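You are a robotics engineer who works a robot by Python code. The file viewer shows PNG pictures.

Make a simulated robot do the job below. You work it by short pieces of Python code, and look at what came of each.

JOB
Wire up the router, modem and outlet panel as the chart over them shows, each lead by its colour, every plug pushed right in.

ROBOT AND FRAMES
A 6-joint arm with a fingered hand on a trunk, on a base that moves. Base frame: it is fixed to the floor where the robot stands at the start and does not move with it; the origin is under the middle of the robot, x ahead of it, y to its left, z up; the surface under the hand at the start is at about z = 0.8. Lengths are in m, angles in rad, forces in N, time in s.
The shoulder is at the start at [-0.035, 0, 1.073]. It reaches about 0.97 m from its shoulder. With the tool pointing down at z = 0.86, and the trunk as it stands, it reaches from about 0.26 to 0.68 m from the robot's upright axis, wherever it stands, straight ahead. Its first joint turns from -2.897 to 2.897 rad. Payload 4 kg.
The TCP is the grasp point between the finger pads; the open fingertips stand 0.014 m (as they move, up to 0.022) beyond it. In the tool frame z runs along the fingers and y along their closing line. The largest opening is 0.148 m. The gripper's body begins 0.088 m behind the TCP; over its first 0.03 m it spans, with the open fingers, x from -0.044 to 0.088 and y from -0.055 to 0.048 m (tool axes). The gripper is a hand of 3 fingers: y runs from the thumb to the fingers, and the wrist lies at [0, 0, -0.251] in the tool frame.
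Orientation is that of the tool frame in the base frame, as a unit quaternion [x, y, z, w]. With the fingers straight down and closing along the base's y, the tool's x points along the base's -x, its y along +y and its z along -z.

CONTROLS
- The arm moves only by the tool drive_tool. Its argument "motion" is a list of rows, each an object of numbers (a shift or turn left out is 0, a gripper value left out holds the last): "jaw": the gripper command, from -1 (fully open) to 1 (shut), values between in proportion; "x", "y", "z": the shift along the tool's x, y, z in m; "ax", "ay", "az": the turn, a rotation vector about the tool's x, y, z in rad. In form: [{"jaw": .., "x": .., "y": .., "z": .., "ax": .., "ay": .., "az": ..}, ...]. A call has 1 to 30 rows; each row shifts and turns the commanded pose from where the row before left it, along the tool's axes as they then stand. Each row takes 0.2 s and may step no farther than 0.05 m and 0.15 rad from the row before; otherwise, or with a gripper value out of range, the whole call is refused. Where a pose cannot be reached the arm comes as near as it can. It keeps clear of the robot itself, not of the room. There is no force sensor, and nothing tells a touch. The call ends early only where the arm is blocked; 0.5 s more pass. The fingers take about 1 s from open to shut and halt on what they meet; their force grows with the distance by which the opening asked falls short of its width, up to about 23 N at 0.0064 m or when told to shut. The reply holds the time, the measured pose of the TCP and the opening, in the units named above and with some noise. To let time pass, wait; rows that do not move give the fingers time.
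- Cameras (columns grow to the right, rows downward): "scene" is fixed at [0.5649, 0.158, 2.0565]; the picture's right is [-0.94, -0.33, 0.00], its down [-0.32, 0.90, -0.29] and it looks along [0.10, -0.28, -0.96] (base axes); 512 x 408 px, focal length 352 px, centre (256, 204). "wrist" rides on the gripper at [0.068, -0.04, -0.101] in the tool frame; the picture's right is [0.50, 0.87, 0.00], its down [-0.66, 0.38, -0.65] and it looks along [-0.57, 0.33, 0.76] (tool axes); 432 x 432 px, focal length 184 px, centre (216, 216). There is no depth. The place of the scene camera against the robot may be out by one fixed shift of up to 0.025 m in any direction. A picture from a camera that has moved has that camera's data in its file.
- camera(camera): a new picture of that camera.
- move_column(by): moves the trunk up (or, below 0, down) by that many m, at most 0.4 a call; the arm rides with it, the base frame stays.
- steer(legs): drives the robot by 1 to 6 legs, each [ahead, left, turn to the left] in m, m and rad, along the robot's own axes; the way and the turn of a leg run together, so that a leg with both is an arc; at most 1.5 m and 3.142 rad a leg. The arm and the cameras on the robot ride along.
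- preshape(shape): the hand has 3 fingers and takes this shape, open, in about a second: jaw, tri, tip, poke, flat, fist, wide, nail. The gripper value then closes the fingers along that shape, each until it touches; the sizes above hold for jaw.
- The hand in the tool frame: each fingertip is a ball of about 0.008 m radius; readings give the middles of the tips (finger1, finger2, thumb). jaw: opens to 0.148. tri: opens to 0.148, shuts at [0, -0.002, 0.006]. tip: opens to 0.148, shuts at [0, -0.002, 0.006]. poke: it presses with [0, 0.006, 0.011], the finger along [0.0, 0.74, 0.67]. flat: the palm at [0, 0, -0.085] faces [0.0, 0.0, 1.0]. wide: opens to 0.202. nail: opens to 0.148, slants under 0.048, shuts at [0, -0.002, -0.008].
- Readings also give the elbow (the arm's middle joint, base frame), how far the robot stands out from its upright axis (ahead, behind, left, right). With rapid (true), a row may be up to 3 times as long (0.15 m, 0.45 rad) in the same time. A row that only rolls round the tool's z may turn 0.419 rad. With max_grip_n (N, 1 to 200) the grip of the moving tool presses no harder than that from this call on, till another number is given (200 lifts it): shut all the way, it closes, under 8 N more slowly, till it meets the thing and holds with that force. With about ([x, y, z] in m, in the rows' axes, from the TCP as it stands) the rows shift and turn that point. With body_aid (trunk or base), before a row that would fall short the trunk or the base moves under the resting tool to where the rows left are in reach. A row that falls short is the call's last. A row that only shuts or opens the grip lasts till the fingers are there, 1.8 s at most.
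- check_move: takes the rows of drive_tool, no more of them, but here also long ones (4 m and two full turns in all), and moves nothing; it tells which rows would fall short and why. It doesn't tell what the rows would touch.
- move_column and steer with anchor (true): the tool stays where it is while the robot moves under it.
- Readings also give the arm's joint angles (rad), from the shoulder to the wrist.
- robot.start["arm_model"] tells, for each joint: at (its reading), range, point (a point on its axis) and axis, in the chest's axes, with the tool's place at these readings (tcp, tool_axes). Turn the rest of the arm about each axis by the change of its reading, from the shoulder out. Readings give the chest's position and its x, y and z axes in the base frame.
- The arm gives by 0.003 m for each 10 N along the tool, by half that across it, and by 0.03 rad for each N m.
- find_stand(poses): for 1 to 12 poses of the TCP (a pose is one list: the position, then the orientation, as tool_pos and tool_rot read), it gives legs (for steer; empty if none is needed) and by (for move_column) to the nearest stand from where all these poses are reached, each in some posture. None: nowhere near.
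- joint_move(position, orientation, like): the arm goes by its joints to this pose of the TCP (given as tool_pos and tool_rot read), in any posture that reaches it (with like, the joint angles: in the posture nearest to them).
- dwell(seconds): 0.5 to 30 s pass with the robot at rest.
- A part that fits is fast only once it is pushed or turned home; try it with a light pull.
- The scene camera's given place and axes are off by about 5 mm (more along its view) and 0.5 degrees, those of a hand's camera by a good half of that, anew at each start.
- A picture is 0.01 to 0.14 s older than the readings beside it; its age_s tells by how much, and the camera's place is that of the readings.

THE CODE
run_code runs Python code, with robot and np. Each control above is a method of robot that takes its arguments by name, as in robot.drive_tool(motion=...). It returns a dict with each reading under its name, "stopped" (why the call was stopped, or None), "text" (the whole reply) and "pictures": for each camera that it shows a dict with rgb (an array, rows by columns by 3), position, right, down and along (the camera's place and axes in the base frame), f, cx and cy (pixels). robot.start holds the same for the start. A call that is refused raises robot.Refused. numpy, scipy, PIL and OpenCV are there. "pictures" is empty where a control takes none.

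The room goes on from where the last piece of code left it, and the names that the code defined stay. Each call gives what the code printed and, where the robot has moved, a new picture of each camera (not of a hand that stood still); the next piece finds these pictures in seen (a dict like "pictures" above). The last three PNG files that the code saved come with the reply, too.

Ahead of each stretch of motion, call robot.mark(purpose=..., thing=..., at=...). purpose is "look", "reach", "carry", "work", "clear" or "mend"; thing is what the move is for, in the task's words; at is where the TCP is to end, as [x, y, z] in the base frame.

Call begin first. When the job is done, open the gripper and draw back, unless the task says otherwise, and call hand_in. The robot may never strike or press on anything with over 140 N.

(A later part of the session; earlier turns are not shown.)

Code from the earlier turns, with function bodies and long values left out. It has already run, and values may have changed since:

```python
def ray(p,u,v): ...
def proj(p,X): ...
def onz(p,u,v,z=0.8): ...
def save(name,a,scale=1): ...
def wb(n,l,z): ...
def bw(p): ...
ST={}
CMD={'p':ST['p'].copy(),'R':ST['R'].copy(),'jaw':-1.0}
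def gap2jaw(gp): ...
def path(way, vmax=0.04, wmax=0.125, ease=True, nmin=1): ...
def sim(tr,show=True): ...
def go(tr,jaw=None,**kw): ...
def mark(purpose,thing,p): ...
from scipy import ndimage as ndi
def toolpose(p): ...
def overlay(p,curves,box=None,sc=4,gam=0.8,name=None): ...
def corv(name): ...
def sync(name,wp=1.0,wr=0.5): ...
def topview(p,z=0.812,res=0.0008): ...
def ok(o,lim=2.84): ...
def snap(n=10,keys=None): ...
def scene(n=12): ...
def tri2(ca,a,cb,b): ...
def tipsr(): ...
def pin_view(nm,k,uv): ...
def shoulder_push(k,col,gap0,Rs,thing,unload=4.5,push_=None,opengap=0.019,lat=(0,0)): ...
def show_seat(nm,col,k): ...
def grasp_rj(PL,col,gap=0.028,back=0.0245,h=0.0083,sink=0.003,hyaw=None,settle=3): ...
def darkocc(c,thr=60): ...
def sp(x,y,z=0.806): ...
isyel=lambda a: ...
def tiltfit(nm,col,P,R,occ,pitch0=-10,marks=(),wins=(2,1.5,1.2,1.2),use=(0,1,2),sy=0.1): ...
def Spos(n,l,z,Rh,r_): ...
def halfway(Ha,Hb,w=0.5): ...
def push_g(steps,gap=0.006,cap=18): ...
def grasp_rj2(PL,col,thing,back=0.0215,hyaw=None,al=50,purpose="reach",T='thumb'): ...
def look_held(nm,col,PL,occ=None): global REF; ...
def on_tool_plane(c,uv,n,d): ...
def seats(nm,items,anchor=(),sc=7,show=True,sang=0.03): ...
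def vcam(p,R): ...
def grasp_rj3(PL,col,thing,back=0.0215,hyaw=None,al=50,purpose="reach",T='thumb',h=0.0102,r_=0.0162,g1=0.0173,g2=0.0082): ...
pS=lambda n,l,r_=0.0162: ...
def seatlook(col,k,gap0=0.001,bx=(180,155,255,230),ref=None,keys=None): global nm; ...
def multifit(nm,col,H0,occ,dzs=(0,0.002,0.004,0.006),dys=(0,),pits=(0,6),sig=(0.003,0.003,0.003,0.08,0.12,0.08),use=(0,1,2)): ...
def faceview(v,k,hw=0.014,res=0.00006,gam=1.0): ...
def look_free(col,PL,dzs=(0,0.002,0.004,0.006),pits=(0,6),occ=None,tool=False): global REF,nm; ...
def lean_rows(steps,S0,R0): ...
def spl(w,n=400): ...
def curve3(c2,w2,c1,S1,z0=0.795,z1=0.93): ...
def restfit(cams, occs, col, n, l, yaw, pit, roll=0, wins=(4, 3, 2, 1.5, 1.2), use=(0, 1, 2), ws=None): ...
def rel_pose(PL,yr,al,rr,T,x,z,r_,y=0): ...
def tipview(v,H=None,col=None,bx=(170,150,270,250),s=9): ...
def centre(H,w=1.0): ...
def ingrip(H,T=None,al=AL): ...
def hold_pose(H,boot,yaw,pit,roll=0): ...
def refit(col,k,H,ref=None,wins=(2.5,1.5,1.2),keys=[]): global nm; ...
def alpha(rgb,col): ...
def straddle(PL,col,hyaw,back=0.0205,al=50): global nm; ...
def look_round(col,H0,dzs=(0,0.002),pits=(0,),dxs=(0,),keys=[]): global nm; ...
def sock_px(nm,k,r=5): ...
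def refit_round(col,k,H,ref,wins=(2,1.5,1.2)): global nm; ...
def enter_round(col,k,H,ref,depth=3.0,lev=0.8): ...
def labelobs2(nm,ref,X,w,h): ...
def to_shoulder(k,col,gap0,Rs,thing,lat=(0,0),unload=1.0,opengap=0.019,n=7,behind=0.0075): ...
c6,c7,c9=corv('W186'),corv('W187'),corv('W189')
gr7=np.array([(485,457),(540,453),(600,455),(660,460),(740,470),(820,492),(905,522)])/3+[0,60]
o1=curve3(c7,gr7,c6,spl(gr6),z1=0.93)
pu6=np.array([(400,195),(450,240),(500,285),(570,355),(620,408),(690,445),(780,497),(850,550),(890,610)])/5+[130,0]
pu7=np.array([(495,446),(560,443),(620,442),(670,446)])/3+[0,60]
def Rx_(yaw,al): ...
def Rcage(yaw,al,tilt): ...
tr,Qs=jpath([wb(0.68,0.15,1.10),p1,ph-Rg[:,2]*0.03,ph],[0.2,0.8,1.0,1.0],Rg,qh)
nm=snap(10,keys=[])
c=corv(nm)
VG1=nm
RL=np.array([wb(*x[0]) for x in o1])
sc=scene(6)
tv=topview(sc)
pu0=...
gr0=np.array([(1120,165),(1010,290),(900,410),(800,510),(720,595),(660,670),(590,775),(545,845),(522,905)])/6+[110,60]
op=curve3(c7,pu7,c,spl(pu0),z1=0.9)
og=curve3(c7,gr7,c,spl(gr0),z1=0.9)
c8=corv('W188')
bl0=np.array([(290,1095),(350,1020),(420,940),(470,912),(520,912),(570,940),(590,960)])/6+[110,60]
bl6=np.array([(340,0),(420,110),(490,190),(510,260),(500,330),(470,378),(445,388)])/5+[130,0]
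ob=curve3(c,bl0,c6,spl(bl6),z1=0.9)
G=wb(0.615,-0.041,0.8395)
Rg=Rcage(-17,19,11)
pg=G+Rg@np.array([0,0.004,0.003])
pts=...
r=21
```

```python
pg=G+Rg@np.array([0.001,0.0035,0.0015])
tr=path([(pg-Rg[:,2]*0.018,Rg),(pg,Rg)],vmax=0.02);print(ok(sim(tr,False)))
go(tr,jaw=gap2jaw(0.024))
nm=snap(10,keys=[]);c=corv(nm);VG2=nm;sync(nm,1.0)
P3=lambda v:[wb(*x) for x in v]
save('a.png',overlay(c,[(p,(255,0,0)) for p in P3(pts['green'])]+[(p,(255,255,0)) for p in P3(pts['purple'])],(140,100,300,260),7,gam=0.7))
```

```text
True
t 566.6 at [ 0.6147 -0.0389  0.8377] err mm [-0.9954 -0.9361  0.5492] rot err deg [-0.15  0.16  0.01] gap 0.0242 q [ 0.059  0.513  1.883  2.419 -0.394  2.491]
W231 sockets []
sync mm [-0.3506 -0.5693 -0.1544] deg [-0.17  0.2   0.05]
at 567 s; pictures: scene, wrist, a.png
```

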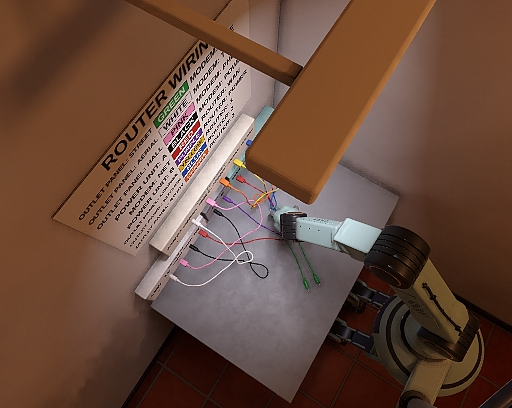

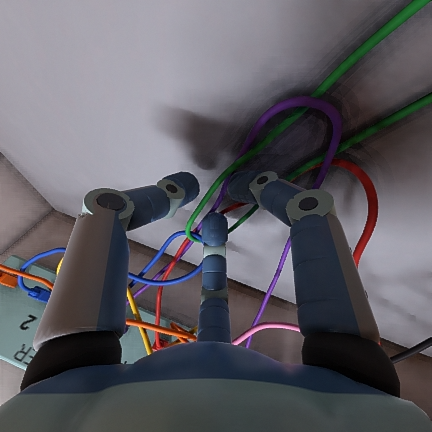

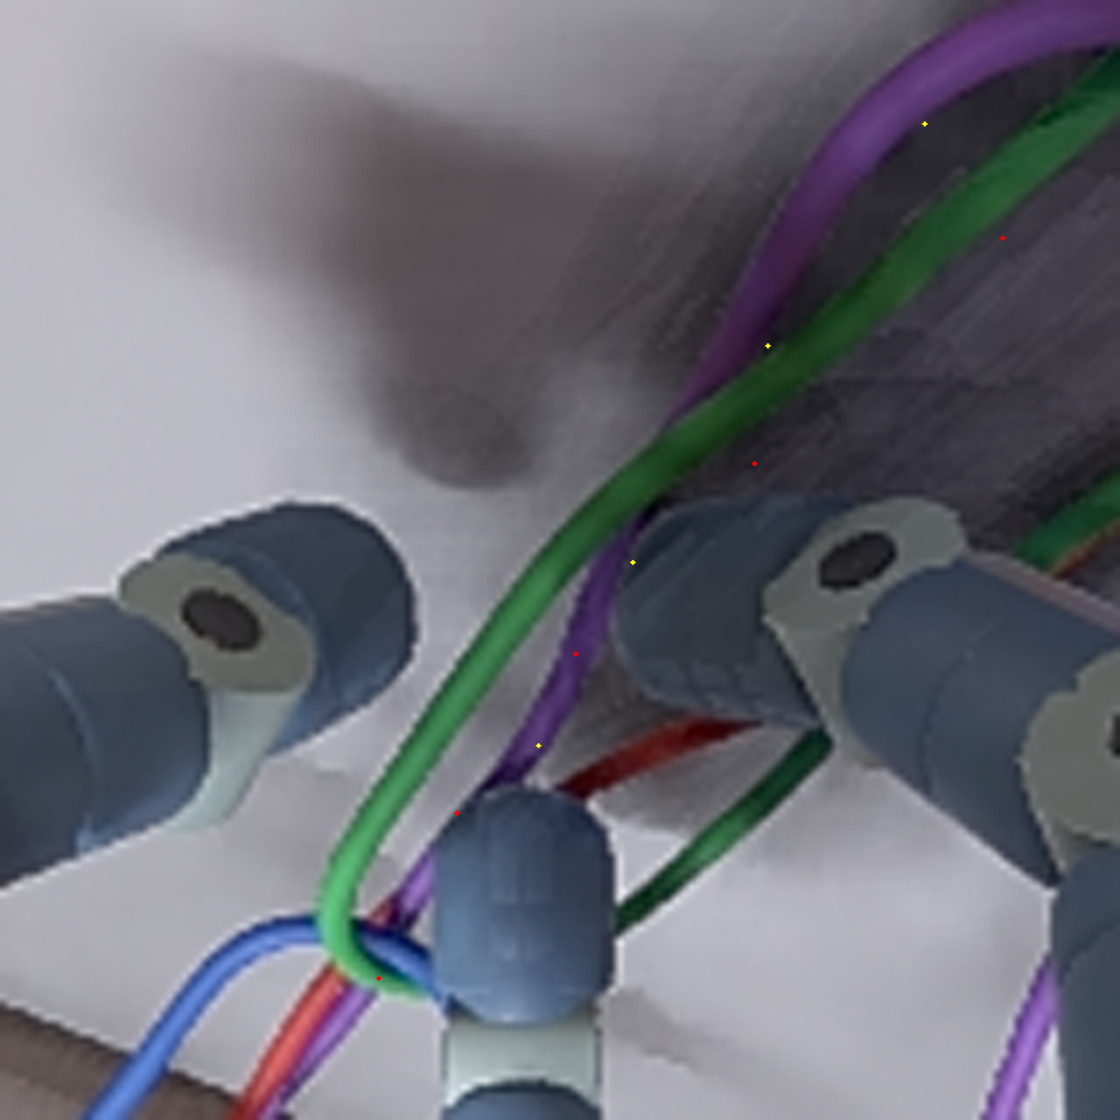

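```python
def cordwidth(c,pts_,ch):
    S=spl(np.array(pts_),200);out=[];im=c['rgb'].astype(float)
    f=ch(im)
    for i in range(8,195,12):
        t=S[i+2]-S[i-2];t/=np.linalg.norm(t);n=np.array([-t[1],t[0]]);s=np.linspace(-8,8,161)
        pr=np.mean([ndi.map_coordinates(f,[(S[i][1]+n[1]*s+t[1]*k-0.5),(S[i][0]+n[0]*s+t[0]*k-0.5)],order=3) for k in (-1,0,1)],0)
        pk=np.argmax(pr*(np.abs(s)<3));h=0.5*pr[pk]
        a=pk
        while a>0 and pr[a]>h: a-=1
        b=pk
        while b<160 and pr[b]>h: b+=1
        e0,e1=S[i]+n*s[a],S[i]+n*s[b]
        # angular width across the cord
        r0,r1,rt=ray(c,*e0)[1],ray(c,*e1)[1],ray(c,*(e0+t))[1];nn=np.cross(r0,rt);nn/=np.linalg.norm(nn)
        out.append(((e0+e1)/2,abs(np.arcsin(nn@r1/np.linalg.norm(r1)))))
    return out
gch=lambda im:(im[...,1]-(im[...,0]+im[...,2])/2+6)/(im.sum(2)+20)
c1=corv(VG1)
cal=cordwidth(c1,np.array([(1270,0),(1200,72),(1120,165),(1075,215)])/6+[110,60],gch)
ds=[np.linalg.norm(onz(c1,*uv,0.803)-c1['position'])*w for uv,w in cal];print(np.round(np.array(ds)*1000,2));dia=np.median(ds)
for name,cc,pp in ((VG1,c1,gr0[1:]),(VG2,c,np.array([(1100,100),(960,220),(830,340),(700,440),(580,535),(480,660),(400,780),(350,865)])/7+[140,100])):
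    print(name)
    for uv,w in cordwidth(cc,pp,gch):
        o,d=ray(cc,*uv);X=o+d/np.linalg.norm(d)*dia/w;print(uv.round(0),bw(X).round(3),((X-CMD['p'])@CMD['R']*1000).round(0))
```

```text
[4.04 4.15 4.02 4.07 4.18 4.16 4.01 3.99 4.16 4.26 4.24 4.41 4.72 4.56 4.33 3.96]
W230
[274. 112.] [ 0.549 -0.011  0.825] [ 71.   5. -13.]
[269. 118.] [ 0.558 -0.013  0.816] [66.  8. -2.]
[264. 124.] [ 0.568 -0.015  0.805] [60. 11. 12.]
[259. 130.] [ 0.578 -0.018  0.798] [53. 13. 21.]
[253. 136.] [ 0.585 -0.021  0.796] [46. 13. 25.]
[248. 141.] [ 0.578 -0.023  0.819] [44.  5.  3.]
[242. 147.] [ 0.584 -0.026  0.819] [38.  4.  6.]
[236. 152.] [ 0.593 -0.03   0.815] [30.  4. 12.]
[231. 158.] [ 0.608 -0.035  0.805] [18.  7. 27.]
[225. 164.] [ 0.602 -0.036  0.824] [17.  1.  8.]
[220. 170.] [ 0.616 -0.04   0.818] [ 5.  2. 18.]
[216. 177.] [ 0.626 -0.043  0.818] [-5.  3. 22.]
[212. 183.] [ 0.621 -0.043  0.833] [-5. -1.  6.]
[207. 190.] [ 0.623 -0.044  0.842] [-10.  -3.  -1.]
[203. 197.] [ 0.627 -0.045  0.848] [-16.  -5.  -5.]
[199. 204.] [ 0.62  -0.044  0.862] [-14.  -8. -21.]
W231
[292. 118.] [ 0.571 -0.012  0.782] [66. 19. 33.]
[285. 124.] [ 0.564 -0.017  0.809] [62.  7.  7.]
[278. 130.] [ 0.569 -0.019  0.806] [57.  8. 12.]
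[271. 136.] [ 0.573 -0.021  0.809] [53.  6. 11.]
[264. 143.] [ 0.583 -0.023  0.798] [46. 10. 24.]
[257. 149.] [ 0.579 -0.026  0.815] [44.  3.  8.]
[250. 155.] [ 0.586 -0.029  0.811] [37.  3. 14.]
[243. 161.] [ 0.594 -0.032  0.809] [30.  3. 19.]
[235. 166.] [ 0.596 -0.036  0.813] [25.  0. 16.]
[228. 172.] [ 0.608 -0.04   0.808] [16.  1. 25.]
[221. 178.] [ 0.614 -0.043  0.81 ] [ 8.  0. 26.]
[216. 186.] [ 0.616 -0.045  0.817] [ 4. -2. 20.]
[210. 193.] [ 0.624 -0.048  0.82 ] [-5. -2. 21.]
[205. 201.] [ 0.628 -0.049  0.825] [-10.  -4.  17.]
[199. 208.] [ 0.638 -0.053  0.826] [-21.  -3.  20.]
[194. 216.] [ 0.645 -0.055  0.831] [-29.  -4.  18.]
at 567 s; pictures: none, as the robot has not moved
```

```python
gr2=np.array([(1100,100),(960,220),(830,340),(700,440),(580,535),(480,660),(400,780),(350,865),(335,920)])/7+[140,100]
pu2=np.array([(900,110),(810,215),(750,320),(700,400),(610,570),(575,660),(530,750),(470,815),(420,880),(330,1035)])/7+[140,100]
def c3(c2,w2,c1,S1):
    for u,v in w2:
        zs=np.arange(0.79,0.9,0.0005);X=np.array([onz(c2,u,v,z) for z in zs]);uv=proj(c1,X)
        d=np.linalg.norm(uv[:,None]-S1[None],axis=2).min(1);i=d.argmin();okk=zs[d<max(0.7,d[i]+0.3)]
        print((round(u),round(v)),bw(X[i]).round(3),'d',d[i].round(1),'z range',okk.min().round(3),okk.max().round(3),((X[i]-CMD['p'])@CMD['R']*1000).round(0))
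print('green 2x1');c3(c,gr2,c1,spl(gr0));print('green 2x187');c3(c,gr2,c7,spl(gr7))
print('purple 2x1');c3(c,pu2,c1,spl(pu0))
print('hook',tri2(c,np.array([335,925])/7+[140,100],c1,np.array([522,912])/6+[110,60]).round(3))
sc2=scene(10)
save('a.png',np.hstack([overlay(sc,[],(250,180,300,235),12),overlay(sc2,[],(250,180,300,235),12)]))
save('b.png',np.hstack([overlay(c1,[],(100,180,300,340),4,gam=0.7),overlay(c,[],(100,180,300,340),4,gam=0.7)]))
```

```text
green 2x1
(297, 114) [ 0.565 -0.011  0.79 ] d 1.1 z range 0.79 0.792 [69. 16. 23.]
(277, 131) [ 0.578 -0.018  0.79 ] d 1.7 z range 0.79 0.792 [55. 15. 29.]
(259, 149) [ 0.593 -0.025  0.79 ] d 0.9 z range 0.79 0.792 [39. 14. 34.]
(240, 163) [ 0.61  -0.034  0.79 ] d 2.0 z range 0.79 0.793 [21. 11. 41.]
(223, 176) [ 0.63  -0.045  0.79 ] d 3.8 z range 0.79 0.793 [ 0.  7. 49.]
(209, 194) [ 0.659 -0.055  0.79 ] d 3.5 z range 0.79 0.794 [-29.   8.  59.]
(197, 211) [ 0.695 -0.065  0.79 ] d 2.2 z range 0.79 0.795 [-64.  12.  71.]
(190, 224) [ 0.728 -0.073  0.79 ] d 2.5 z range 0.79 0.802 [-96.  16.  81.]
(188, 231) [ 0.688 -0.062  0.823] d 3.1 z range 0.816 0.835 [-68.   5.  37.]
green 2x187
(297, 114) [ 0.555 -0.014  0.814] d 0.0 z range 0.812 0.817 [68.  5. -1.]
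(277, 131) [ 0.563 -0.02   0.821] d 0.1 z range 0.819 0.823 [58.  2. -3.]
(259, 149) [ 0.571 -0.026  0.826] d 0.1 z range 0.824 0.828 [47. -2. -5.]
(240, 163) [ 0.577 -0.032  0.835] d 0.1 z range 0.833 0.837 [37. -7. -9.]
(223, 176) [ 0.582 -0.038  0.843] d 0.1 z range 0.842 0.844 [ 28. -12. -14.]
(209, 194) [ 0.593 -0.042  0.848] d 0.1 z range 0.846 0.849 [ 15. -13. -15.]
(197, 211) [ 0.605 -0.046  0.853] d 0.1 z range 0.852 0.854 [  2. -14. -15.]
(190, 224) [ 0.608 -0.047  0.86 ] d 2.8 z range 0.859 0.861 [ -4. -15. -21.]
(188, 231) [ 0.607 -0.046  0.866] d 7.0 z range 0.865 0.867 [ -4. -15. -27.]
purple 2x1
(269, 116) [ 0.568 -0.027  0.796] d 0.0 z range 0.79 0.803 [60.  2. 23.]
(256, 131) [ 0.582 -0.031  0.79 ] d 0.4 z range 0.79 0.793 [48.  4. 33.]
(247, 146) [ 0.593 -0.033  0.792] d 0.1 z range 0.79 0.799 [36.  5. 35.]
(240, 157) [ 0.601 -0.035  0.796] d 0.1 z range 0.79 0.804 [27.  5. 34.]
(227, 181) [ 0.625 -0.039  0.799] d 0.1 z range 0.79 0.809 [ 3.  9. 37.]
(222, 194) [ 0.63  -0.039  0.81 ] d 0.1 z range 0.801 0.818 [-5.  9. 29.]
(216, 207) [ 0.64  -0.041  0.818] d 0.0 z range 0.81 0.824 [-17.  10.  24.]
(207, 216) [ 0.67  -0.048  0.809] d 0.1 z range 0.802 0.816 [-43.  15.  42.]
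(200, 226) [ 0.676 -0.052  0.818] d 0.1 z range 0.811 0.824 [-53.  12.  36.]
(187, 248) [ 0.68  -0.054  0.844] d 0.0 z range 0.839 0.848 [-65.   7.  14.]
hook [ 0.694 -0.062  0.821  1.855]
at 567 s; pictures: a.png, b.png
```

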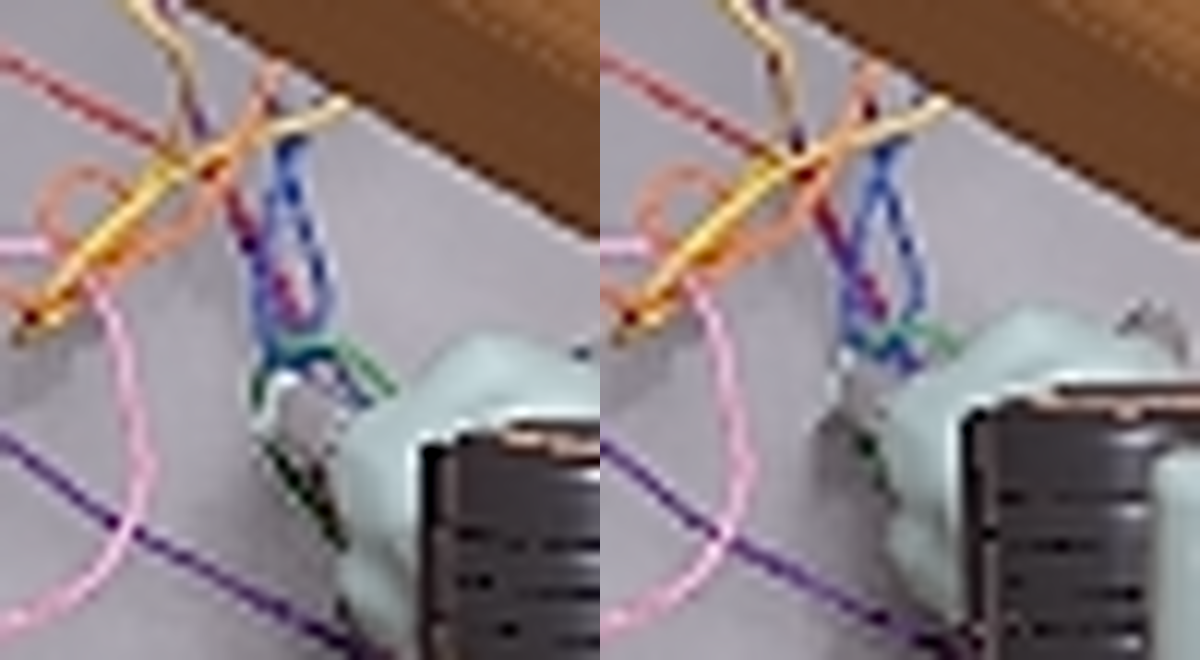

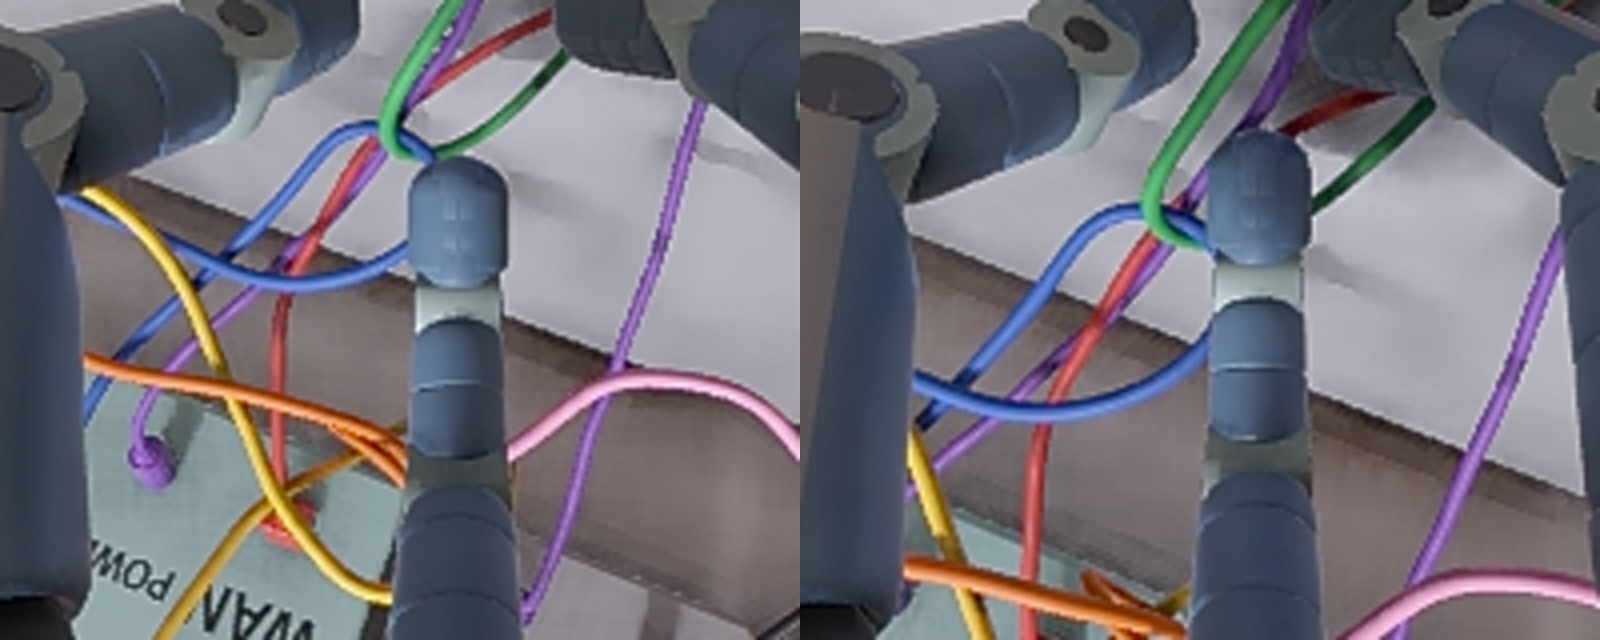

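```python
sc2=scene(30)
def ridge(cam,cols,v0,v1):
    im=cam['rgb'].astype(float);f=im[...,1]-(im[...,0]+im[...,2])/2;out=[]
    for u in cols:
        w=np.clip(f[v0:v1,u]-4,0,None);out.append((u+0.5,(w*(np.arange(v0,v1)+0.5)).sum()/max(w.sum(),1e-6),w.sum()))
    return np.array(out)
r1=ridge(sc,range(274,283),205,215);r2=ridge(sc2,range(274,281),205,212);print(r1.round(1),r2.round(1))
print('before');c3(sc,r1[3:,:2],c1,spl(gr0))
print('now');c3(sc2,r2[1:,:2],c,spl(gr2))
save('a.png',np.hstack([overlay(sc,[(p,(255,0,0)) for p in P3(pts['green'])],(264,196,294,226),20),overlay(sc2,[(p,(255,0,0)) for p in P3(pts['green'])],(264,196,294,226),20)]))
```

```text
[[274.5 208.9  17.2]
 [275.5 208.7  16.5]
 [276.5 208.5  15. ]
 [277.5 208.8  25. ]
 [278.5 209.   32.8]
 [279.5 209.6  42.6]
 [280.5 210.6  48.7]
 [281.5 211.7  58.3]
 [282.5 212.6  43.2]] [[274.5 207.5  11.5]
 [275.5 207.4  18.7]
 [276.5 207.5  26.4]
 [277.5 207.8  33.2]
 [278.5 208.4  38.6]
 [279.5 209.1  37.9]
 [280.5 209.8  21.5]]
before
(278, 209) [ 0.645 -0.05   0.84 ] d 0.2 z range 0.838 0.844 [-31.  -1.   7.]
(278, 209) [ 0.64  -0.048  0.851] d 0.1 z range 0.847 0.856 [-30.  -3.  -4.]
(280, 210) [ 0.636 -0.047  0.856] d 0.1 z range 0.852 0.859 [-27.  -4. -11.]
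(280, 211) [ 0.631 -0.047  0.853] d 0.2 z range 0.851 0.857 [-22.  -5.  -9.]
(282, 212) [ 0.626 -0.045  0.851] d 0.2 z range 0.849 0.853 [-16.  -5.  -9.]
(282, 213) [ 0.621 -0.044  0.853] d 0.2 z range 0.851 0.855 [-12.  -6. -12.]
now
(276, 207) [ 0.656 -0.057  0.818] d 0.1 z range 0.816 0.82 [-36.   1.  33.]
(276, 207) [ 0.652 -0.056  0.826] d 0.1 z range 0.824 0.827 [-35.  -2.  24.]
(278, 208) [ 0.648 -0.056  0.832] d 0.1 z range 0.83 0.834 [-32.  -4.  17.]
(278, 208) [ 0.643 -0.055  0.835] d 0.1 z range 0.833 0.837 [-29.  -5.  13.]
(280, 209) [ 0.639 -0.054  0.837] d 0.1 z range 0.836 0.839 [-25.  -6.  10.]
(280, 210) [ 0.634 -0.053  0.84 ] d 0.0 z range 0.839 0.842 [-22.  -7.   5.]
at 567 s; pictures: a.png
```

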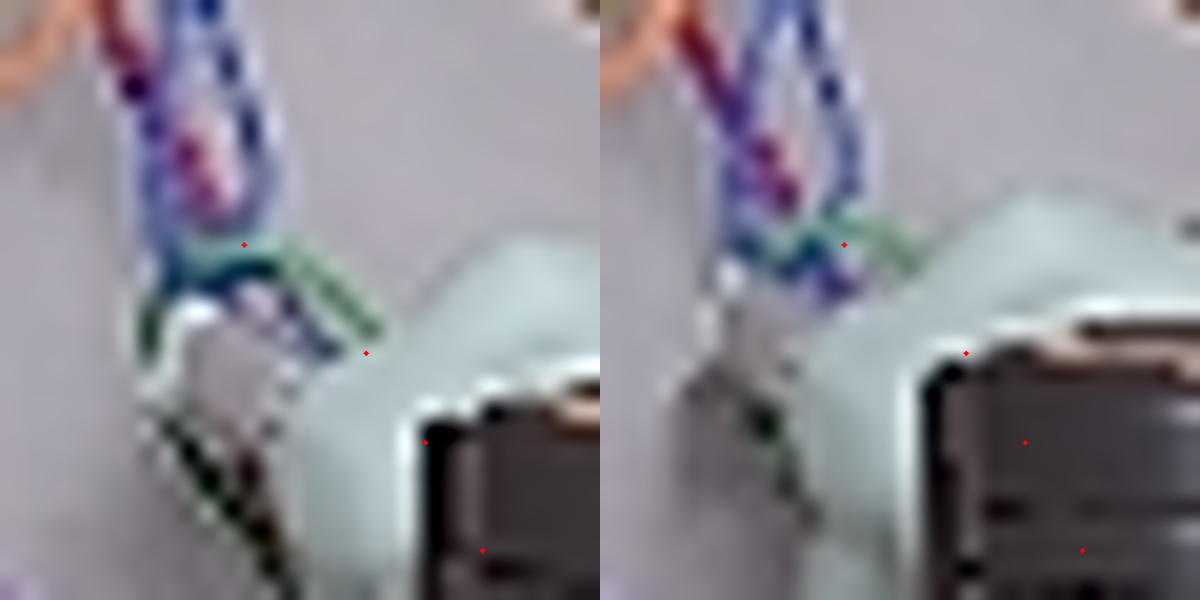

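```python
p0,R0=CMD['p'].copy(),CMD['R'].copy();p1=p0+R0@np.array([0.009,-0.002,0])
mark("reach","green lead's cord",p1)
go([((p0+p1)/2,R0),(p1,R0)],jaw=gap2jaw(0.0205))
nm=snap(10,keys=[]);c=corv(nm);VG3=nm;sync(nm,1.0)
save('a.png',overlay(c,[(p,(255,0,0)) for p in P3(pts['green'])]+[(p,(255,255,0)) for p in P3(pts['purple'])],(140,100,300,260),7,gam=0.7))
sc3=scene(20)
save('b.png',np.hstack([overlay(s_,[(p,(255,0,0)) for p in P3(pts['green'])],(264,196,294,226),15) for s_ in (sc,sc2,sc3)]))
```

```text
t 567.4 at [ 0.6072 -0.0378  0.8353] err mm [0.6669 0.0407 0.8587] rot err deg [-0.07  0.06 -0.02] gap 0.0205 q [ 0.059  0.506  1.911  2.381 -0.379  2.532]
W232 sockets []
sync mm [-0.0138 -0.1287  0.8724] deg [-0.08  0.06  0.02]
at 568 s; pictures: scene, wrist, a.png, b.png
```

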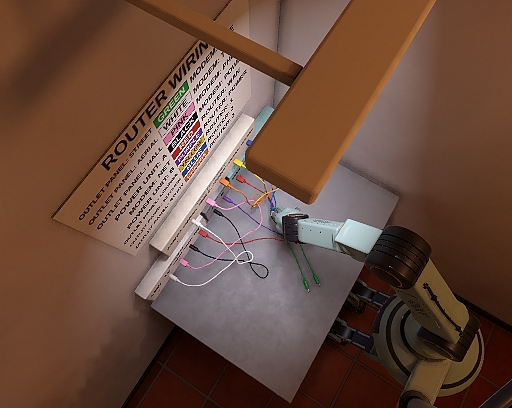

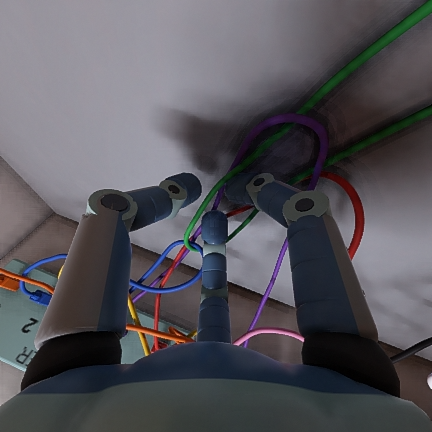

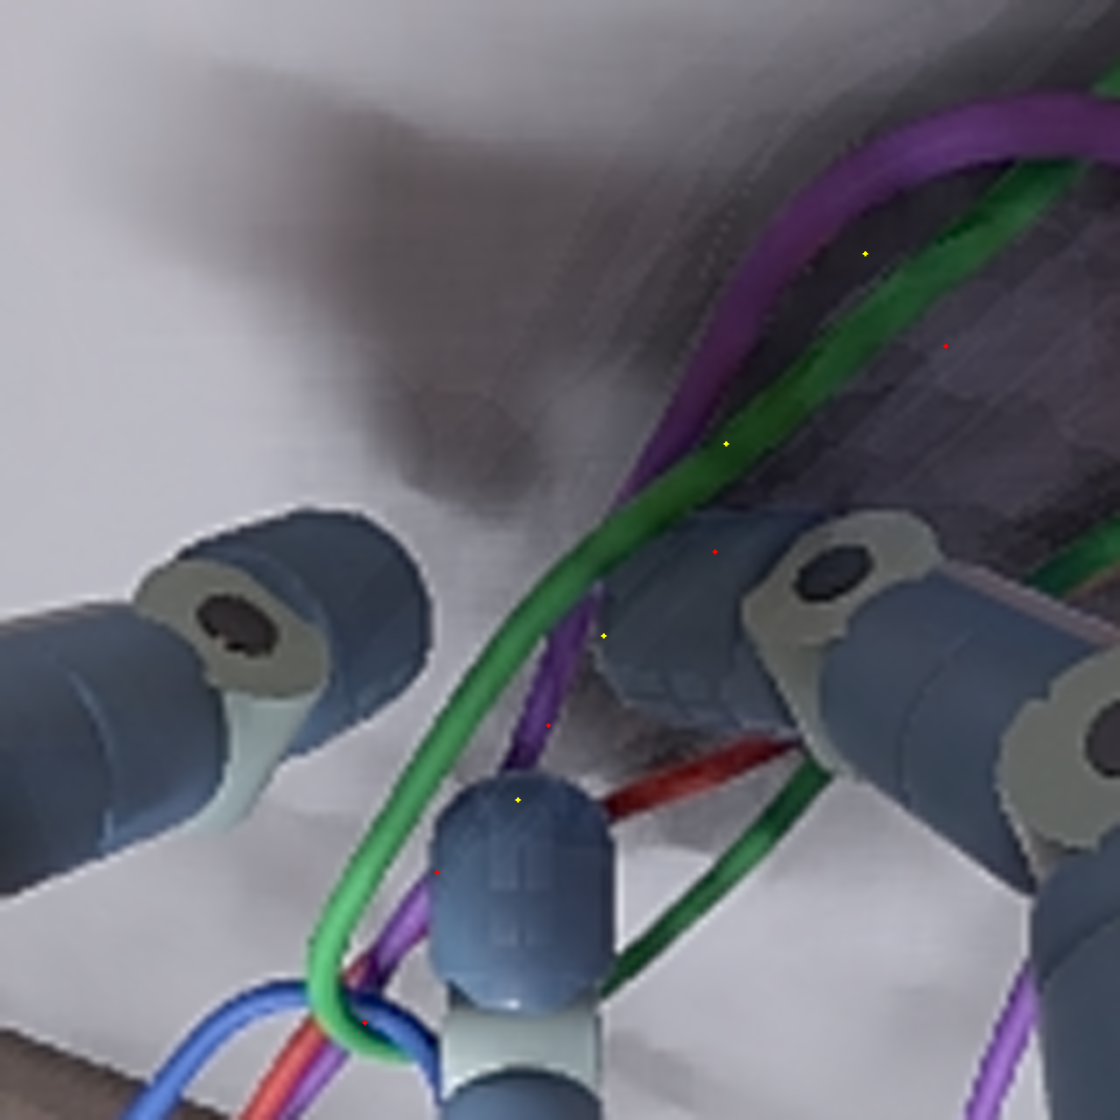

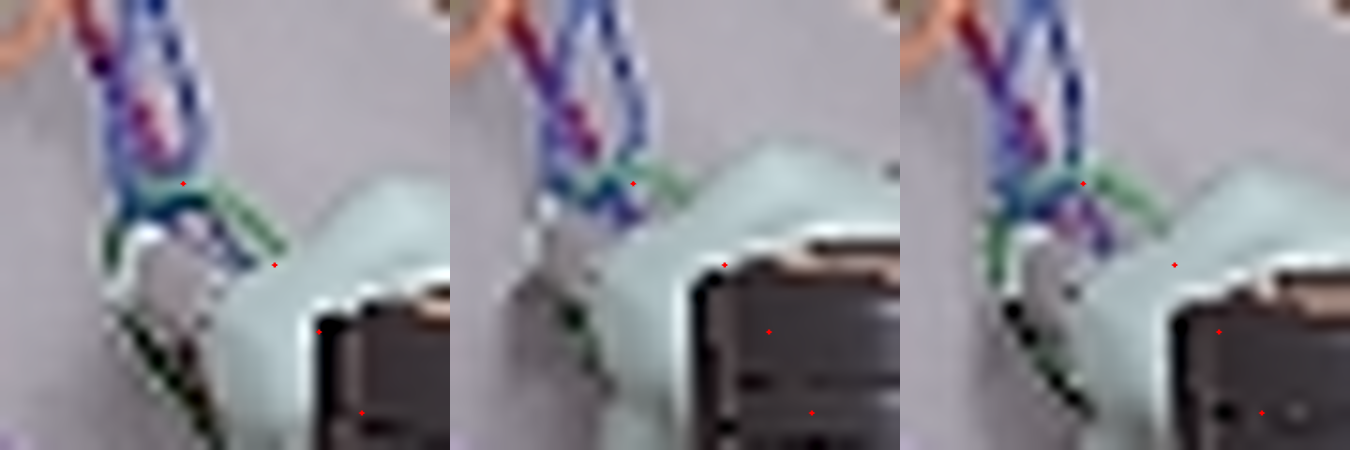

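```python
gr3=np.array([(1050,180),(940,265),(830,365),(740,440),(670,495),(610,545),(545,605),(480,685),(410,795),(350,895),(322,970)])/7+[140,100]
pu3=np.array([(870,175),(780,255),(725,350),(680,440),(640,480),(570,630),(545,700),(520,765),(425,895),(375,960)])/7+[140,100]
pt,Rt=toolpose(c['raw']);tips=np.array(ST['tips']);print((tips*1000).round(1),proj(c,pt+tips@Rt.T).round(1))
for nme,gg in (('green',gr3),('purple',pu3)):
  print(nme)
  for uv in gg[2:9]:
    o,d=ray(c,*uv);o=(o-pt)@Rt;d=d@Rt;d/=np.linalg.norm(d);row=[]
    for z in (-0.010,0,0.006,0.015):
        X=o+d*(z-o[2])/d[2];row.append(((X*1000).round(0).tolist(),(np.linalg.norm(tips-X,axis=1).min()*1000).round(1).item()))
    print(uv.round(0),row)
r3=ridge(sc3,range(274,282),205,213);print('now');c3(sc3,r3[2:,:2],c,spl(gr3))
save('a.png',overlay(c,[(pt+Rt@t,(255,0,0)) for t in tips],(195,150,270,215),16,gam=0.55))
```

```text
[[ 10.7   6.6   3.5]
 [-12.    7.3   5. ]
 [ -0.1 -16.    5. ]] [[232.  196.6]
 [216.  217.6]
 [194.8 193. ]]
green
[259. 152.] [([47.0, -3.0, -10.0], 39.4), ([44.0, 2.0, 0.0], 34.2), ([43.0, 4.0, 6.0], 32.5), ([41.0, 8.0, 15.0], 32.4)]
[246. 163.] [([39.0, -5.0, -10.0], 33.3), ([36.0, -1.0, 0.0], 26.5), ([34.0, 1.0, 6.0], 24.0), ([31.0, 5.0, 15.0], 23.6)]
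[236. 171.] [([33.0, -7.0, -10.0], 29.1), ([29.0, -3.0, 0.0], 21.0), ([27.0, -1.0, 6.0], 17.9), ([23.0, 2.0, 15.0], 17.6)]
[227. 178.] [([27.0, -8.0, -10.0], 25.9), ([23.0, -5.0, 0.0], 16.9), ([20.0, -3.0, 6.0], 13.5), ([16.0, 0.0, 15.0], 14.2)]
[218. 186.] [([20.0, -10.0, -10.0], 23.2), ([15.0, -7.0, 0.0], 14.4), ([11.0, -5.0, 6.0], 11.8), ([7.0, -2.0, 15.0], 14.9)]
[209. 198.] [([10.0, -11.0, -10.0], 19.1), ([4.0, -8.0, 0.0], 10.6), ([0.0, -6.0, 6.0], 10.3), ([-5.0, -3.0, 15.0], 15.8)]
[199. 214.] [([-3.0, -10.0, -10.0], 16.3), ([-11.0, -7.0, 0.0], 14.9), ([-16.0, -5.0, 6.0], 13.4), ([-23.0, -3.0, 15.0], 17.8)]
purple
[244. 150.] [([44.0, -9.0, -10.0], 39.2), ([41.0, -6.0, 0.0], 33.3), ([40.0, -4.0, 6.0], 31.1), ([37.0, -1.0, 15.0], 30.1)]
[237. 163.] [([37.0, -8.0, -10.0], 33.0), ([33.0, -5.0, 0.0], 25.8), ([31.0, -3.0, 6.0], 23.0), ([28.0, -0.0, 15.0], 22.1)]
[231. 169.] [([33.0, -9.0, -10.0], 30.3), ([29.0, -6.0, 0.0], 22.4), ([27.0, -4.0, 6.0], 19.3), ([23.0, -1.0, 15.0], 18.6)]
[221. 190.] [([19.0, -7.0, -10.0], 20.8), ([13.0, -3.0, 0.0], 11.0), ([10.0, -1.0, 6.0], 8.4), ([5.0, 2.0, 15.0], 13.5)]
[218. 200.] [([12.0, -5.0, -10.0], 18.0), ([6.0, -2.0, 0.0], 10.2), ([2.0, 1.0, 6.0], 10.8), ([-4.0, 4.0, 15.0], 13.5)]
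[214. 209.] [([5.0, -4.0, -10.0], 18.0), ([-2.0, 0.0, 0.0], 13.0), ([-6.0, 3.0, 6.0], 7.3), ([-13.0, 6.0, 15.0], 10.1)]
[201. 228.] [([-14.0, -4.0, -10.0], 18.6), ([-23.0, 0.0, 0.0], 13.8), ([-28.0, 3.0, 6.0], 16.9), ([-36.0, 6.0, 15.0], 26.4)]
now
(276, 208) [ 0.652 -0.056  0.826] d 0.1 z range 0.824 0.828 [-43.   1.  24.]
(278, 208) [ 0.648 -0.055  0.833] d 0.1 z range 0.831 0.835 [-41.  -1.  17.]
(278, 208) [ 0.643 -0.054  0.836] d 0.1 z range 0.834 0.838 [-38.  -3.  13.]
(280, 209) [ 0.638 -0.054  0.839] d 0.1 z range 0.837 0.841 [-34.  -4.   9.]
(280, 210) [ 0.634 -0.053  0.841] d 0.1 z range 0.839 0.842 [-31.  -5.   6.]
(282, 211) [ 0.629 -0.052  0.841] d 0.1 z range 0.839 0.842 [-26.  -6.   4.]
at 568 s; pictures: a.png
```

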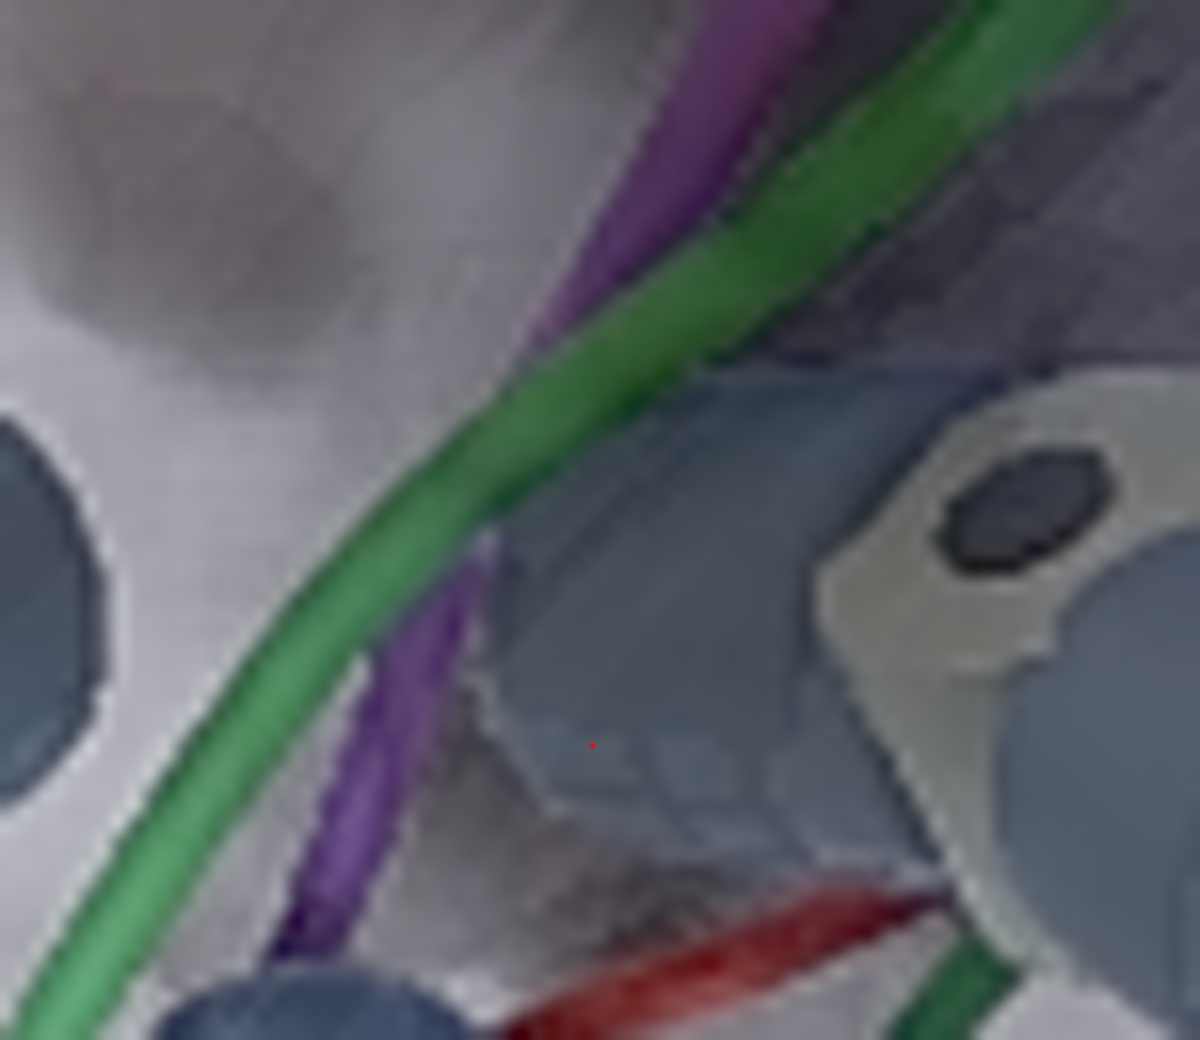

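```python
def cw2(c,pts_,chan=0,step=10):
    S=spl(np.array(pts_),200);out=[];f=(c['rgb'].astype(float)/255)[...,chan]
    for i in range(6,195,step):
        t=S[i+2]-S[i-2];t/=np.linalg.norm(t);n=np.array([-t[1],t[0]]);s=np.linspace(-9,9,361)
        pr=np.mean([ndi.map_coordinates(f,[(S[i][1]+n[1]*s+t[1]*k-0.5),(S[i][0]+n[0]*s+t[0]*k-0.5)],order=3) for k in np.linspace(-2,2,9)],0)
        gq=np.gradient(pr);a=np.argmin(np.where((s<-1)&(s>-7),gq,1));b=np.argmax(np.where((s>1)&(s<7),gq,-1))
        e0,e1=S[i]+n*s[a],S[i]+n*s[b]
        r0,r1,rt=ray(c,*e0)[1],ray(c,*e1)[1],ray(c,*(e0+t))[1];nn=np.cross(r0,rt);nn/=np.linalg.norm(nn)
        out.append(((e0+e1)/2,abs(np.arcsin(nn@r1/np.linalg.norm(r1))),s[b]-s[a]))
    return out
cal=cw2(c,np.array([(425,8),(395,30),(365,55),(335,82),(310,105)]),0,20)
print([(round(np.linalg.norm(onz(c,*uv,0.802)-c['position'])*w*1000,2),round(px,1)) for uv,w,px in cal])
cal=cw2(c,np.array([(428,108),(395,124),(365,141),(340,154)]),0,20)
print([(round(np.linalg.norm(onz(c,*uv,0.802)-c['position'])*w*1000,2),round(px,1)) for uv,w,px in cal])
for uv,w,px in cw2(c,gr3[5:],0,12):
    o,d=ray(c,*uv);X=o+d/np.linalg.norm(d)*0.004/w;print(uv.round(0),round(px,2),bw(X).round(3),((X-pt)@Rt*1000).round(0))
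print('before')
for uv,w,px in cw2(c1,gr0[3:],0,16):
    o,d=ray(c1,*uv);X=o+d/np.linalg.norm(d)*0.004/w;print(uv.round(0),round(px,2),bw(X).round(3))
```

```text
[(np.float64(1.88), np.float64(5.8)), (np.float64(1.92), np.float64(5.6)), (np.float64(1.9), np.float64(5.4)), (np.float64(3.88), np.float64(10.4)), (np.float64(4.06), np.float64(10.5)), (np.float64(4.07), np.float64(10.1)), (np.float64(3.99), np.float64(9.5)), (np.float64(5.3), np.float64(12.0)), (np.float64(5.04), np.float64(11.0)), (np.float64(4.49), np.float64(9.3))]
[(np.float64(1.3), np.float64(3.0)), (np.float64(0.93), np.float64(2.1)), (np.float64(3.55), np.float64(7.8)), (np.float64(3.57), np.float64(7.6)), (np.float64(3.67), np.float64(7.6)), (np.float64(3.37), np.float64(6.8)), (np.float64(3.58), np.float64(7.0)), (np.float64(3.08), np.float64(5.8)), (np.float64(3.42), np.float64(6.3)), (np.float64(3.4), np.float64(6.1))]
[225. 179.] 6.0 [ 0.594 -0.038  0.82 ] [16. -2. 11.]
[222. 182.] 5.85 [ 0.598 -0.04   0.82 ] [12. -2. 13.]
[219. 186.] 6.9 [ 0.586 -0.039  0.836] [18. -8. -6.]
[216. 189.] 5.65 [ 0.604 -0.043  0.822] [ 5. -3. 13.]
[213. 192.] 5.85 [ 0.602 -0.043  0.827] [ 5. -5.  8.]
[210. 196.] 5.7 [ 0.606 -0.044  0.828] [ 1. -5.  9.]
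[208. 199.] 5.75 [ 0.607 -0.045  0.831] [-1. -5.  6.]
[205. 203.] 5.65 [ 0.611 -0.046  0.832] [-5. -5.  7.]
[203. 207.] 5.65 [ 0.613 -0.047  0.834] [-8. -6.  5.]
[201. 211.] 5.55 [ 0.616 -0.048  0.836] [-12.  -6.   5.]
[198. 215.] 5.5 [ 0.619 -0.049  0.838] [-15.  -6.   4.]
[196. 218.] 5.35 [ 0.624 -0.05   0.838] [-20.  -5.   5.]
[194. 222.] 5.35 [ 0.626 -0.05   0.841] [-23.  -6.   3.]
[191. 226.] 5.3 [ 0.629 -0.051  0.843] [-27.  -6.   2.]
[189. 230.] 5.25 [ 0.632 -0.052  0.845] [-30.  -6.   1.]
[187. 234.] 5.5 [ 0.629 -0.051  0.851] [-29.  -7.  -5.]
before
[241. 146.] 8.6 [ 0.546 -0.021  0.877]
[237. 151.] 6.1 [ 0.569 -0.026  0.849]
[231. 155.] 8.6 [ 0.549 -0.024  0.882]
[227. 160.] 6.9 [ 0.564 -0.028  0.867]
[224. 166.] 5.1 [ 0.591 -0.034  0.84 ]
[221. 172.] 6.65 [ 0.571 -0.03   0.871]
[218. 177.] 8.2 [ 0.559 -0.027  0.89 ]
[213. 182.] 6.15 [ 0.582 -0.033  0.871]
[209. 187.] 4.6 [ 0.614 -0.041  0.846]
[206. 193.] 6.6 [ 0.58  -0.033  0.883]
[203. 199.] 6.0 [ 0.591 -0.036  0.879]
[199. 204.] 5.8 [ 0.597 -0.038  0.88 ]
at 568 s; pictures: none, as the robot has not moved
```

```python
cal=cw2(c,np.array([(322,165),(325,145),(321,130),(305,120),(285,118),(265,125)]),1,14)
print([(uv.round(0).tolist(),round(np.linalg.norm(onz(c,*uv,0.807)-c['position'])*w*1000,2)) for uv,w,px in cal])
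for seg in (pu3[:4],pu3[5:8],pu3[8:]):
  seg=np.array(seg)
  if len(seg)<4: seg=np.array([np.interp(np.linspace(0,1,4),np.linspace(0,1,len(seg)),seg[:,k]) for k in (0,1)]).T
  for uv,w,px in cw2(c,seg,1,40):
    o,d=ray(c,*uv);X=o+d/np.linalg.norm(d)*0.004/w;print(uv.round(0),round(px,2),bw(X).round(3),((X-pt)@Rt*1000).round(0))
# red cord (lies on the table at its bend) as a check
cal=cw2(c,np.array([(352,250),(358,225),(356,200),(345,183),(330,176)]),1,25)
print([(uv.round(0).tolist(),round(np.linalg.norm(onz(c,*uv,0.802)-c['position'])*w*1000,2)) for uv,w,px in cal])
```

```text
[([323.0, 163.0], np.float64(4.98)), ([323.0, 156.0], np.float64(5.49)), ([324.0, 149.0], np.float64(4.96)), ([324.0, 142.0], np.float64(4.73)), ([323.0, 135.0], np.float64(5.53)), ([321.0, 129.0], np.float64(3.89)), ([315.0, 126.0], np.float64(4.72)), ([309.0, 122.0], np.float64(4.83)), ([303.0, 120.0], np.float64(4.72)), ([296.0, 118.0], np.float64(3.66)), ([289.0, 118.0], np.float64(5.7)), ([283.0, 119.0], np.float64(5.07)), ([276.0, 120.0], np.float64(5.12)), ([269.0, 122.0], np.float64(6.29))]
[263. 126.] 9.8 [ 0.548 -0.027  0.832] [ 57. -10. -14.]
[255. 131.] 6.55 [ 0.568 -0.031  0.799] [49.  0. 22.]
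[250. 139.] 6.65 [ 0.57  -0.032  0.807] [44. -2. 16.]
[245. 148.] 8.45 [ 0.559 -0.031  0.833] [ 45. -10. -11.]
[242. 157.] 10.35 [ 0.552 -0.031  0.85 ] [ 46. -15. -30.]
[221. 191.] 4.9 [ 0.618 -0.041  0.808] [-3.  7. 29.]
[221. 195.] 7.65 [ 0.58  -0.035  0.847] [ 21.  -9. -18.]
[218. 198.] 4.6 [ 0.63  -0.041  0.807] [-13.  10.  33.]
[217. 202.] 5.0 [ 0.622 -0.04   0.818] [-9.  6. 20.]
[215. 206.] 4.75 [ 0.63  -0.041  0.816] [-16.   9.  24.]
[200. 228.] 4.2 [ 0.66  -0.049  0.824] [-47.  11.  27.]
[200. 230.] 5.6 [ 0.623 -0.043  0.847] [-20.  -1.  -6.]
[198. 232.] 5.4 [ 0.628 -0.044  0.846] [-25.  -0.  -3.]
[197. 234.] 5.0 [ 0.639 -0.046  0.843] [-34.   2.   4.]
[195. 236.] 4.9 [ 0.642 -0.047  0.843] [-37.   2.   5.]
[([353.0, 248.0], np.float64(5.75)), ([357.0, 237.0], np.float64(5.6)), ([360.0, 226.0], np.float64(5.41)), ([360.0, 215.0], np.float64(5.09)), ([357.0, 204.0], np.float64(4.95)), ([353.0, 194.0], np.float64(4.62)), ([346.0, 185.0], np.float64(4.38)), ([337.0, 179.0], np.float64(4.14))]
at 568 s; pictures: none, as the robot has not moved
```

```python
p0,R0=CMD['p'].copy(),CMD['R'].copy();p1=p0+R0@np.array([0.0,-0.002,0.008])
mark("reach","green lead's cord",p1)
go([((p0+p1)/2,R0),(p1,R0),(p1,R0),(p1,R0)],jaw=[None,None,None,1.0],max_grip_n=12);tipsr()
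nm=snap(10,keys=[]);c=corv(nm);VG4=nm
save('a.png',overlay(c,[],(140,100,300,260),7,gam=0.6))
```

```text
t 569.7 at [ 0.6077 -0.0421  0.8278] err mm [-0.0412 -0.0481 -0.4553] rot err deg [-0.03  0.03 -0.03] gap 0.0002 q [ 0.068  0.522  1.908  2.363 -0.365  2.545]
gap 0.0002 r [9.8 8.3 6. ] z [8.  8.1 7.7]
W233 sockets []
at 570 s; pictures: scene, wrist, a.png
```

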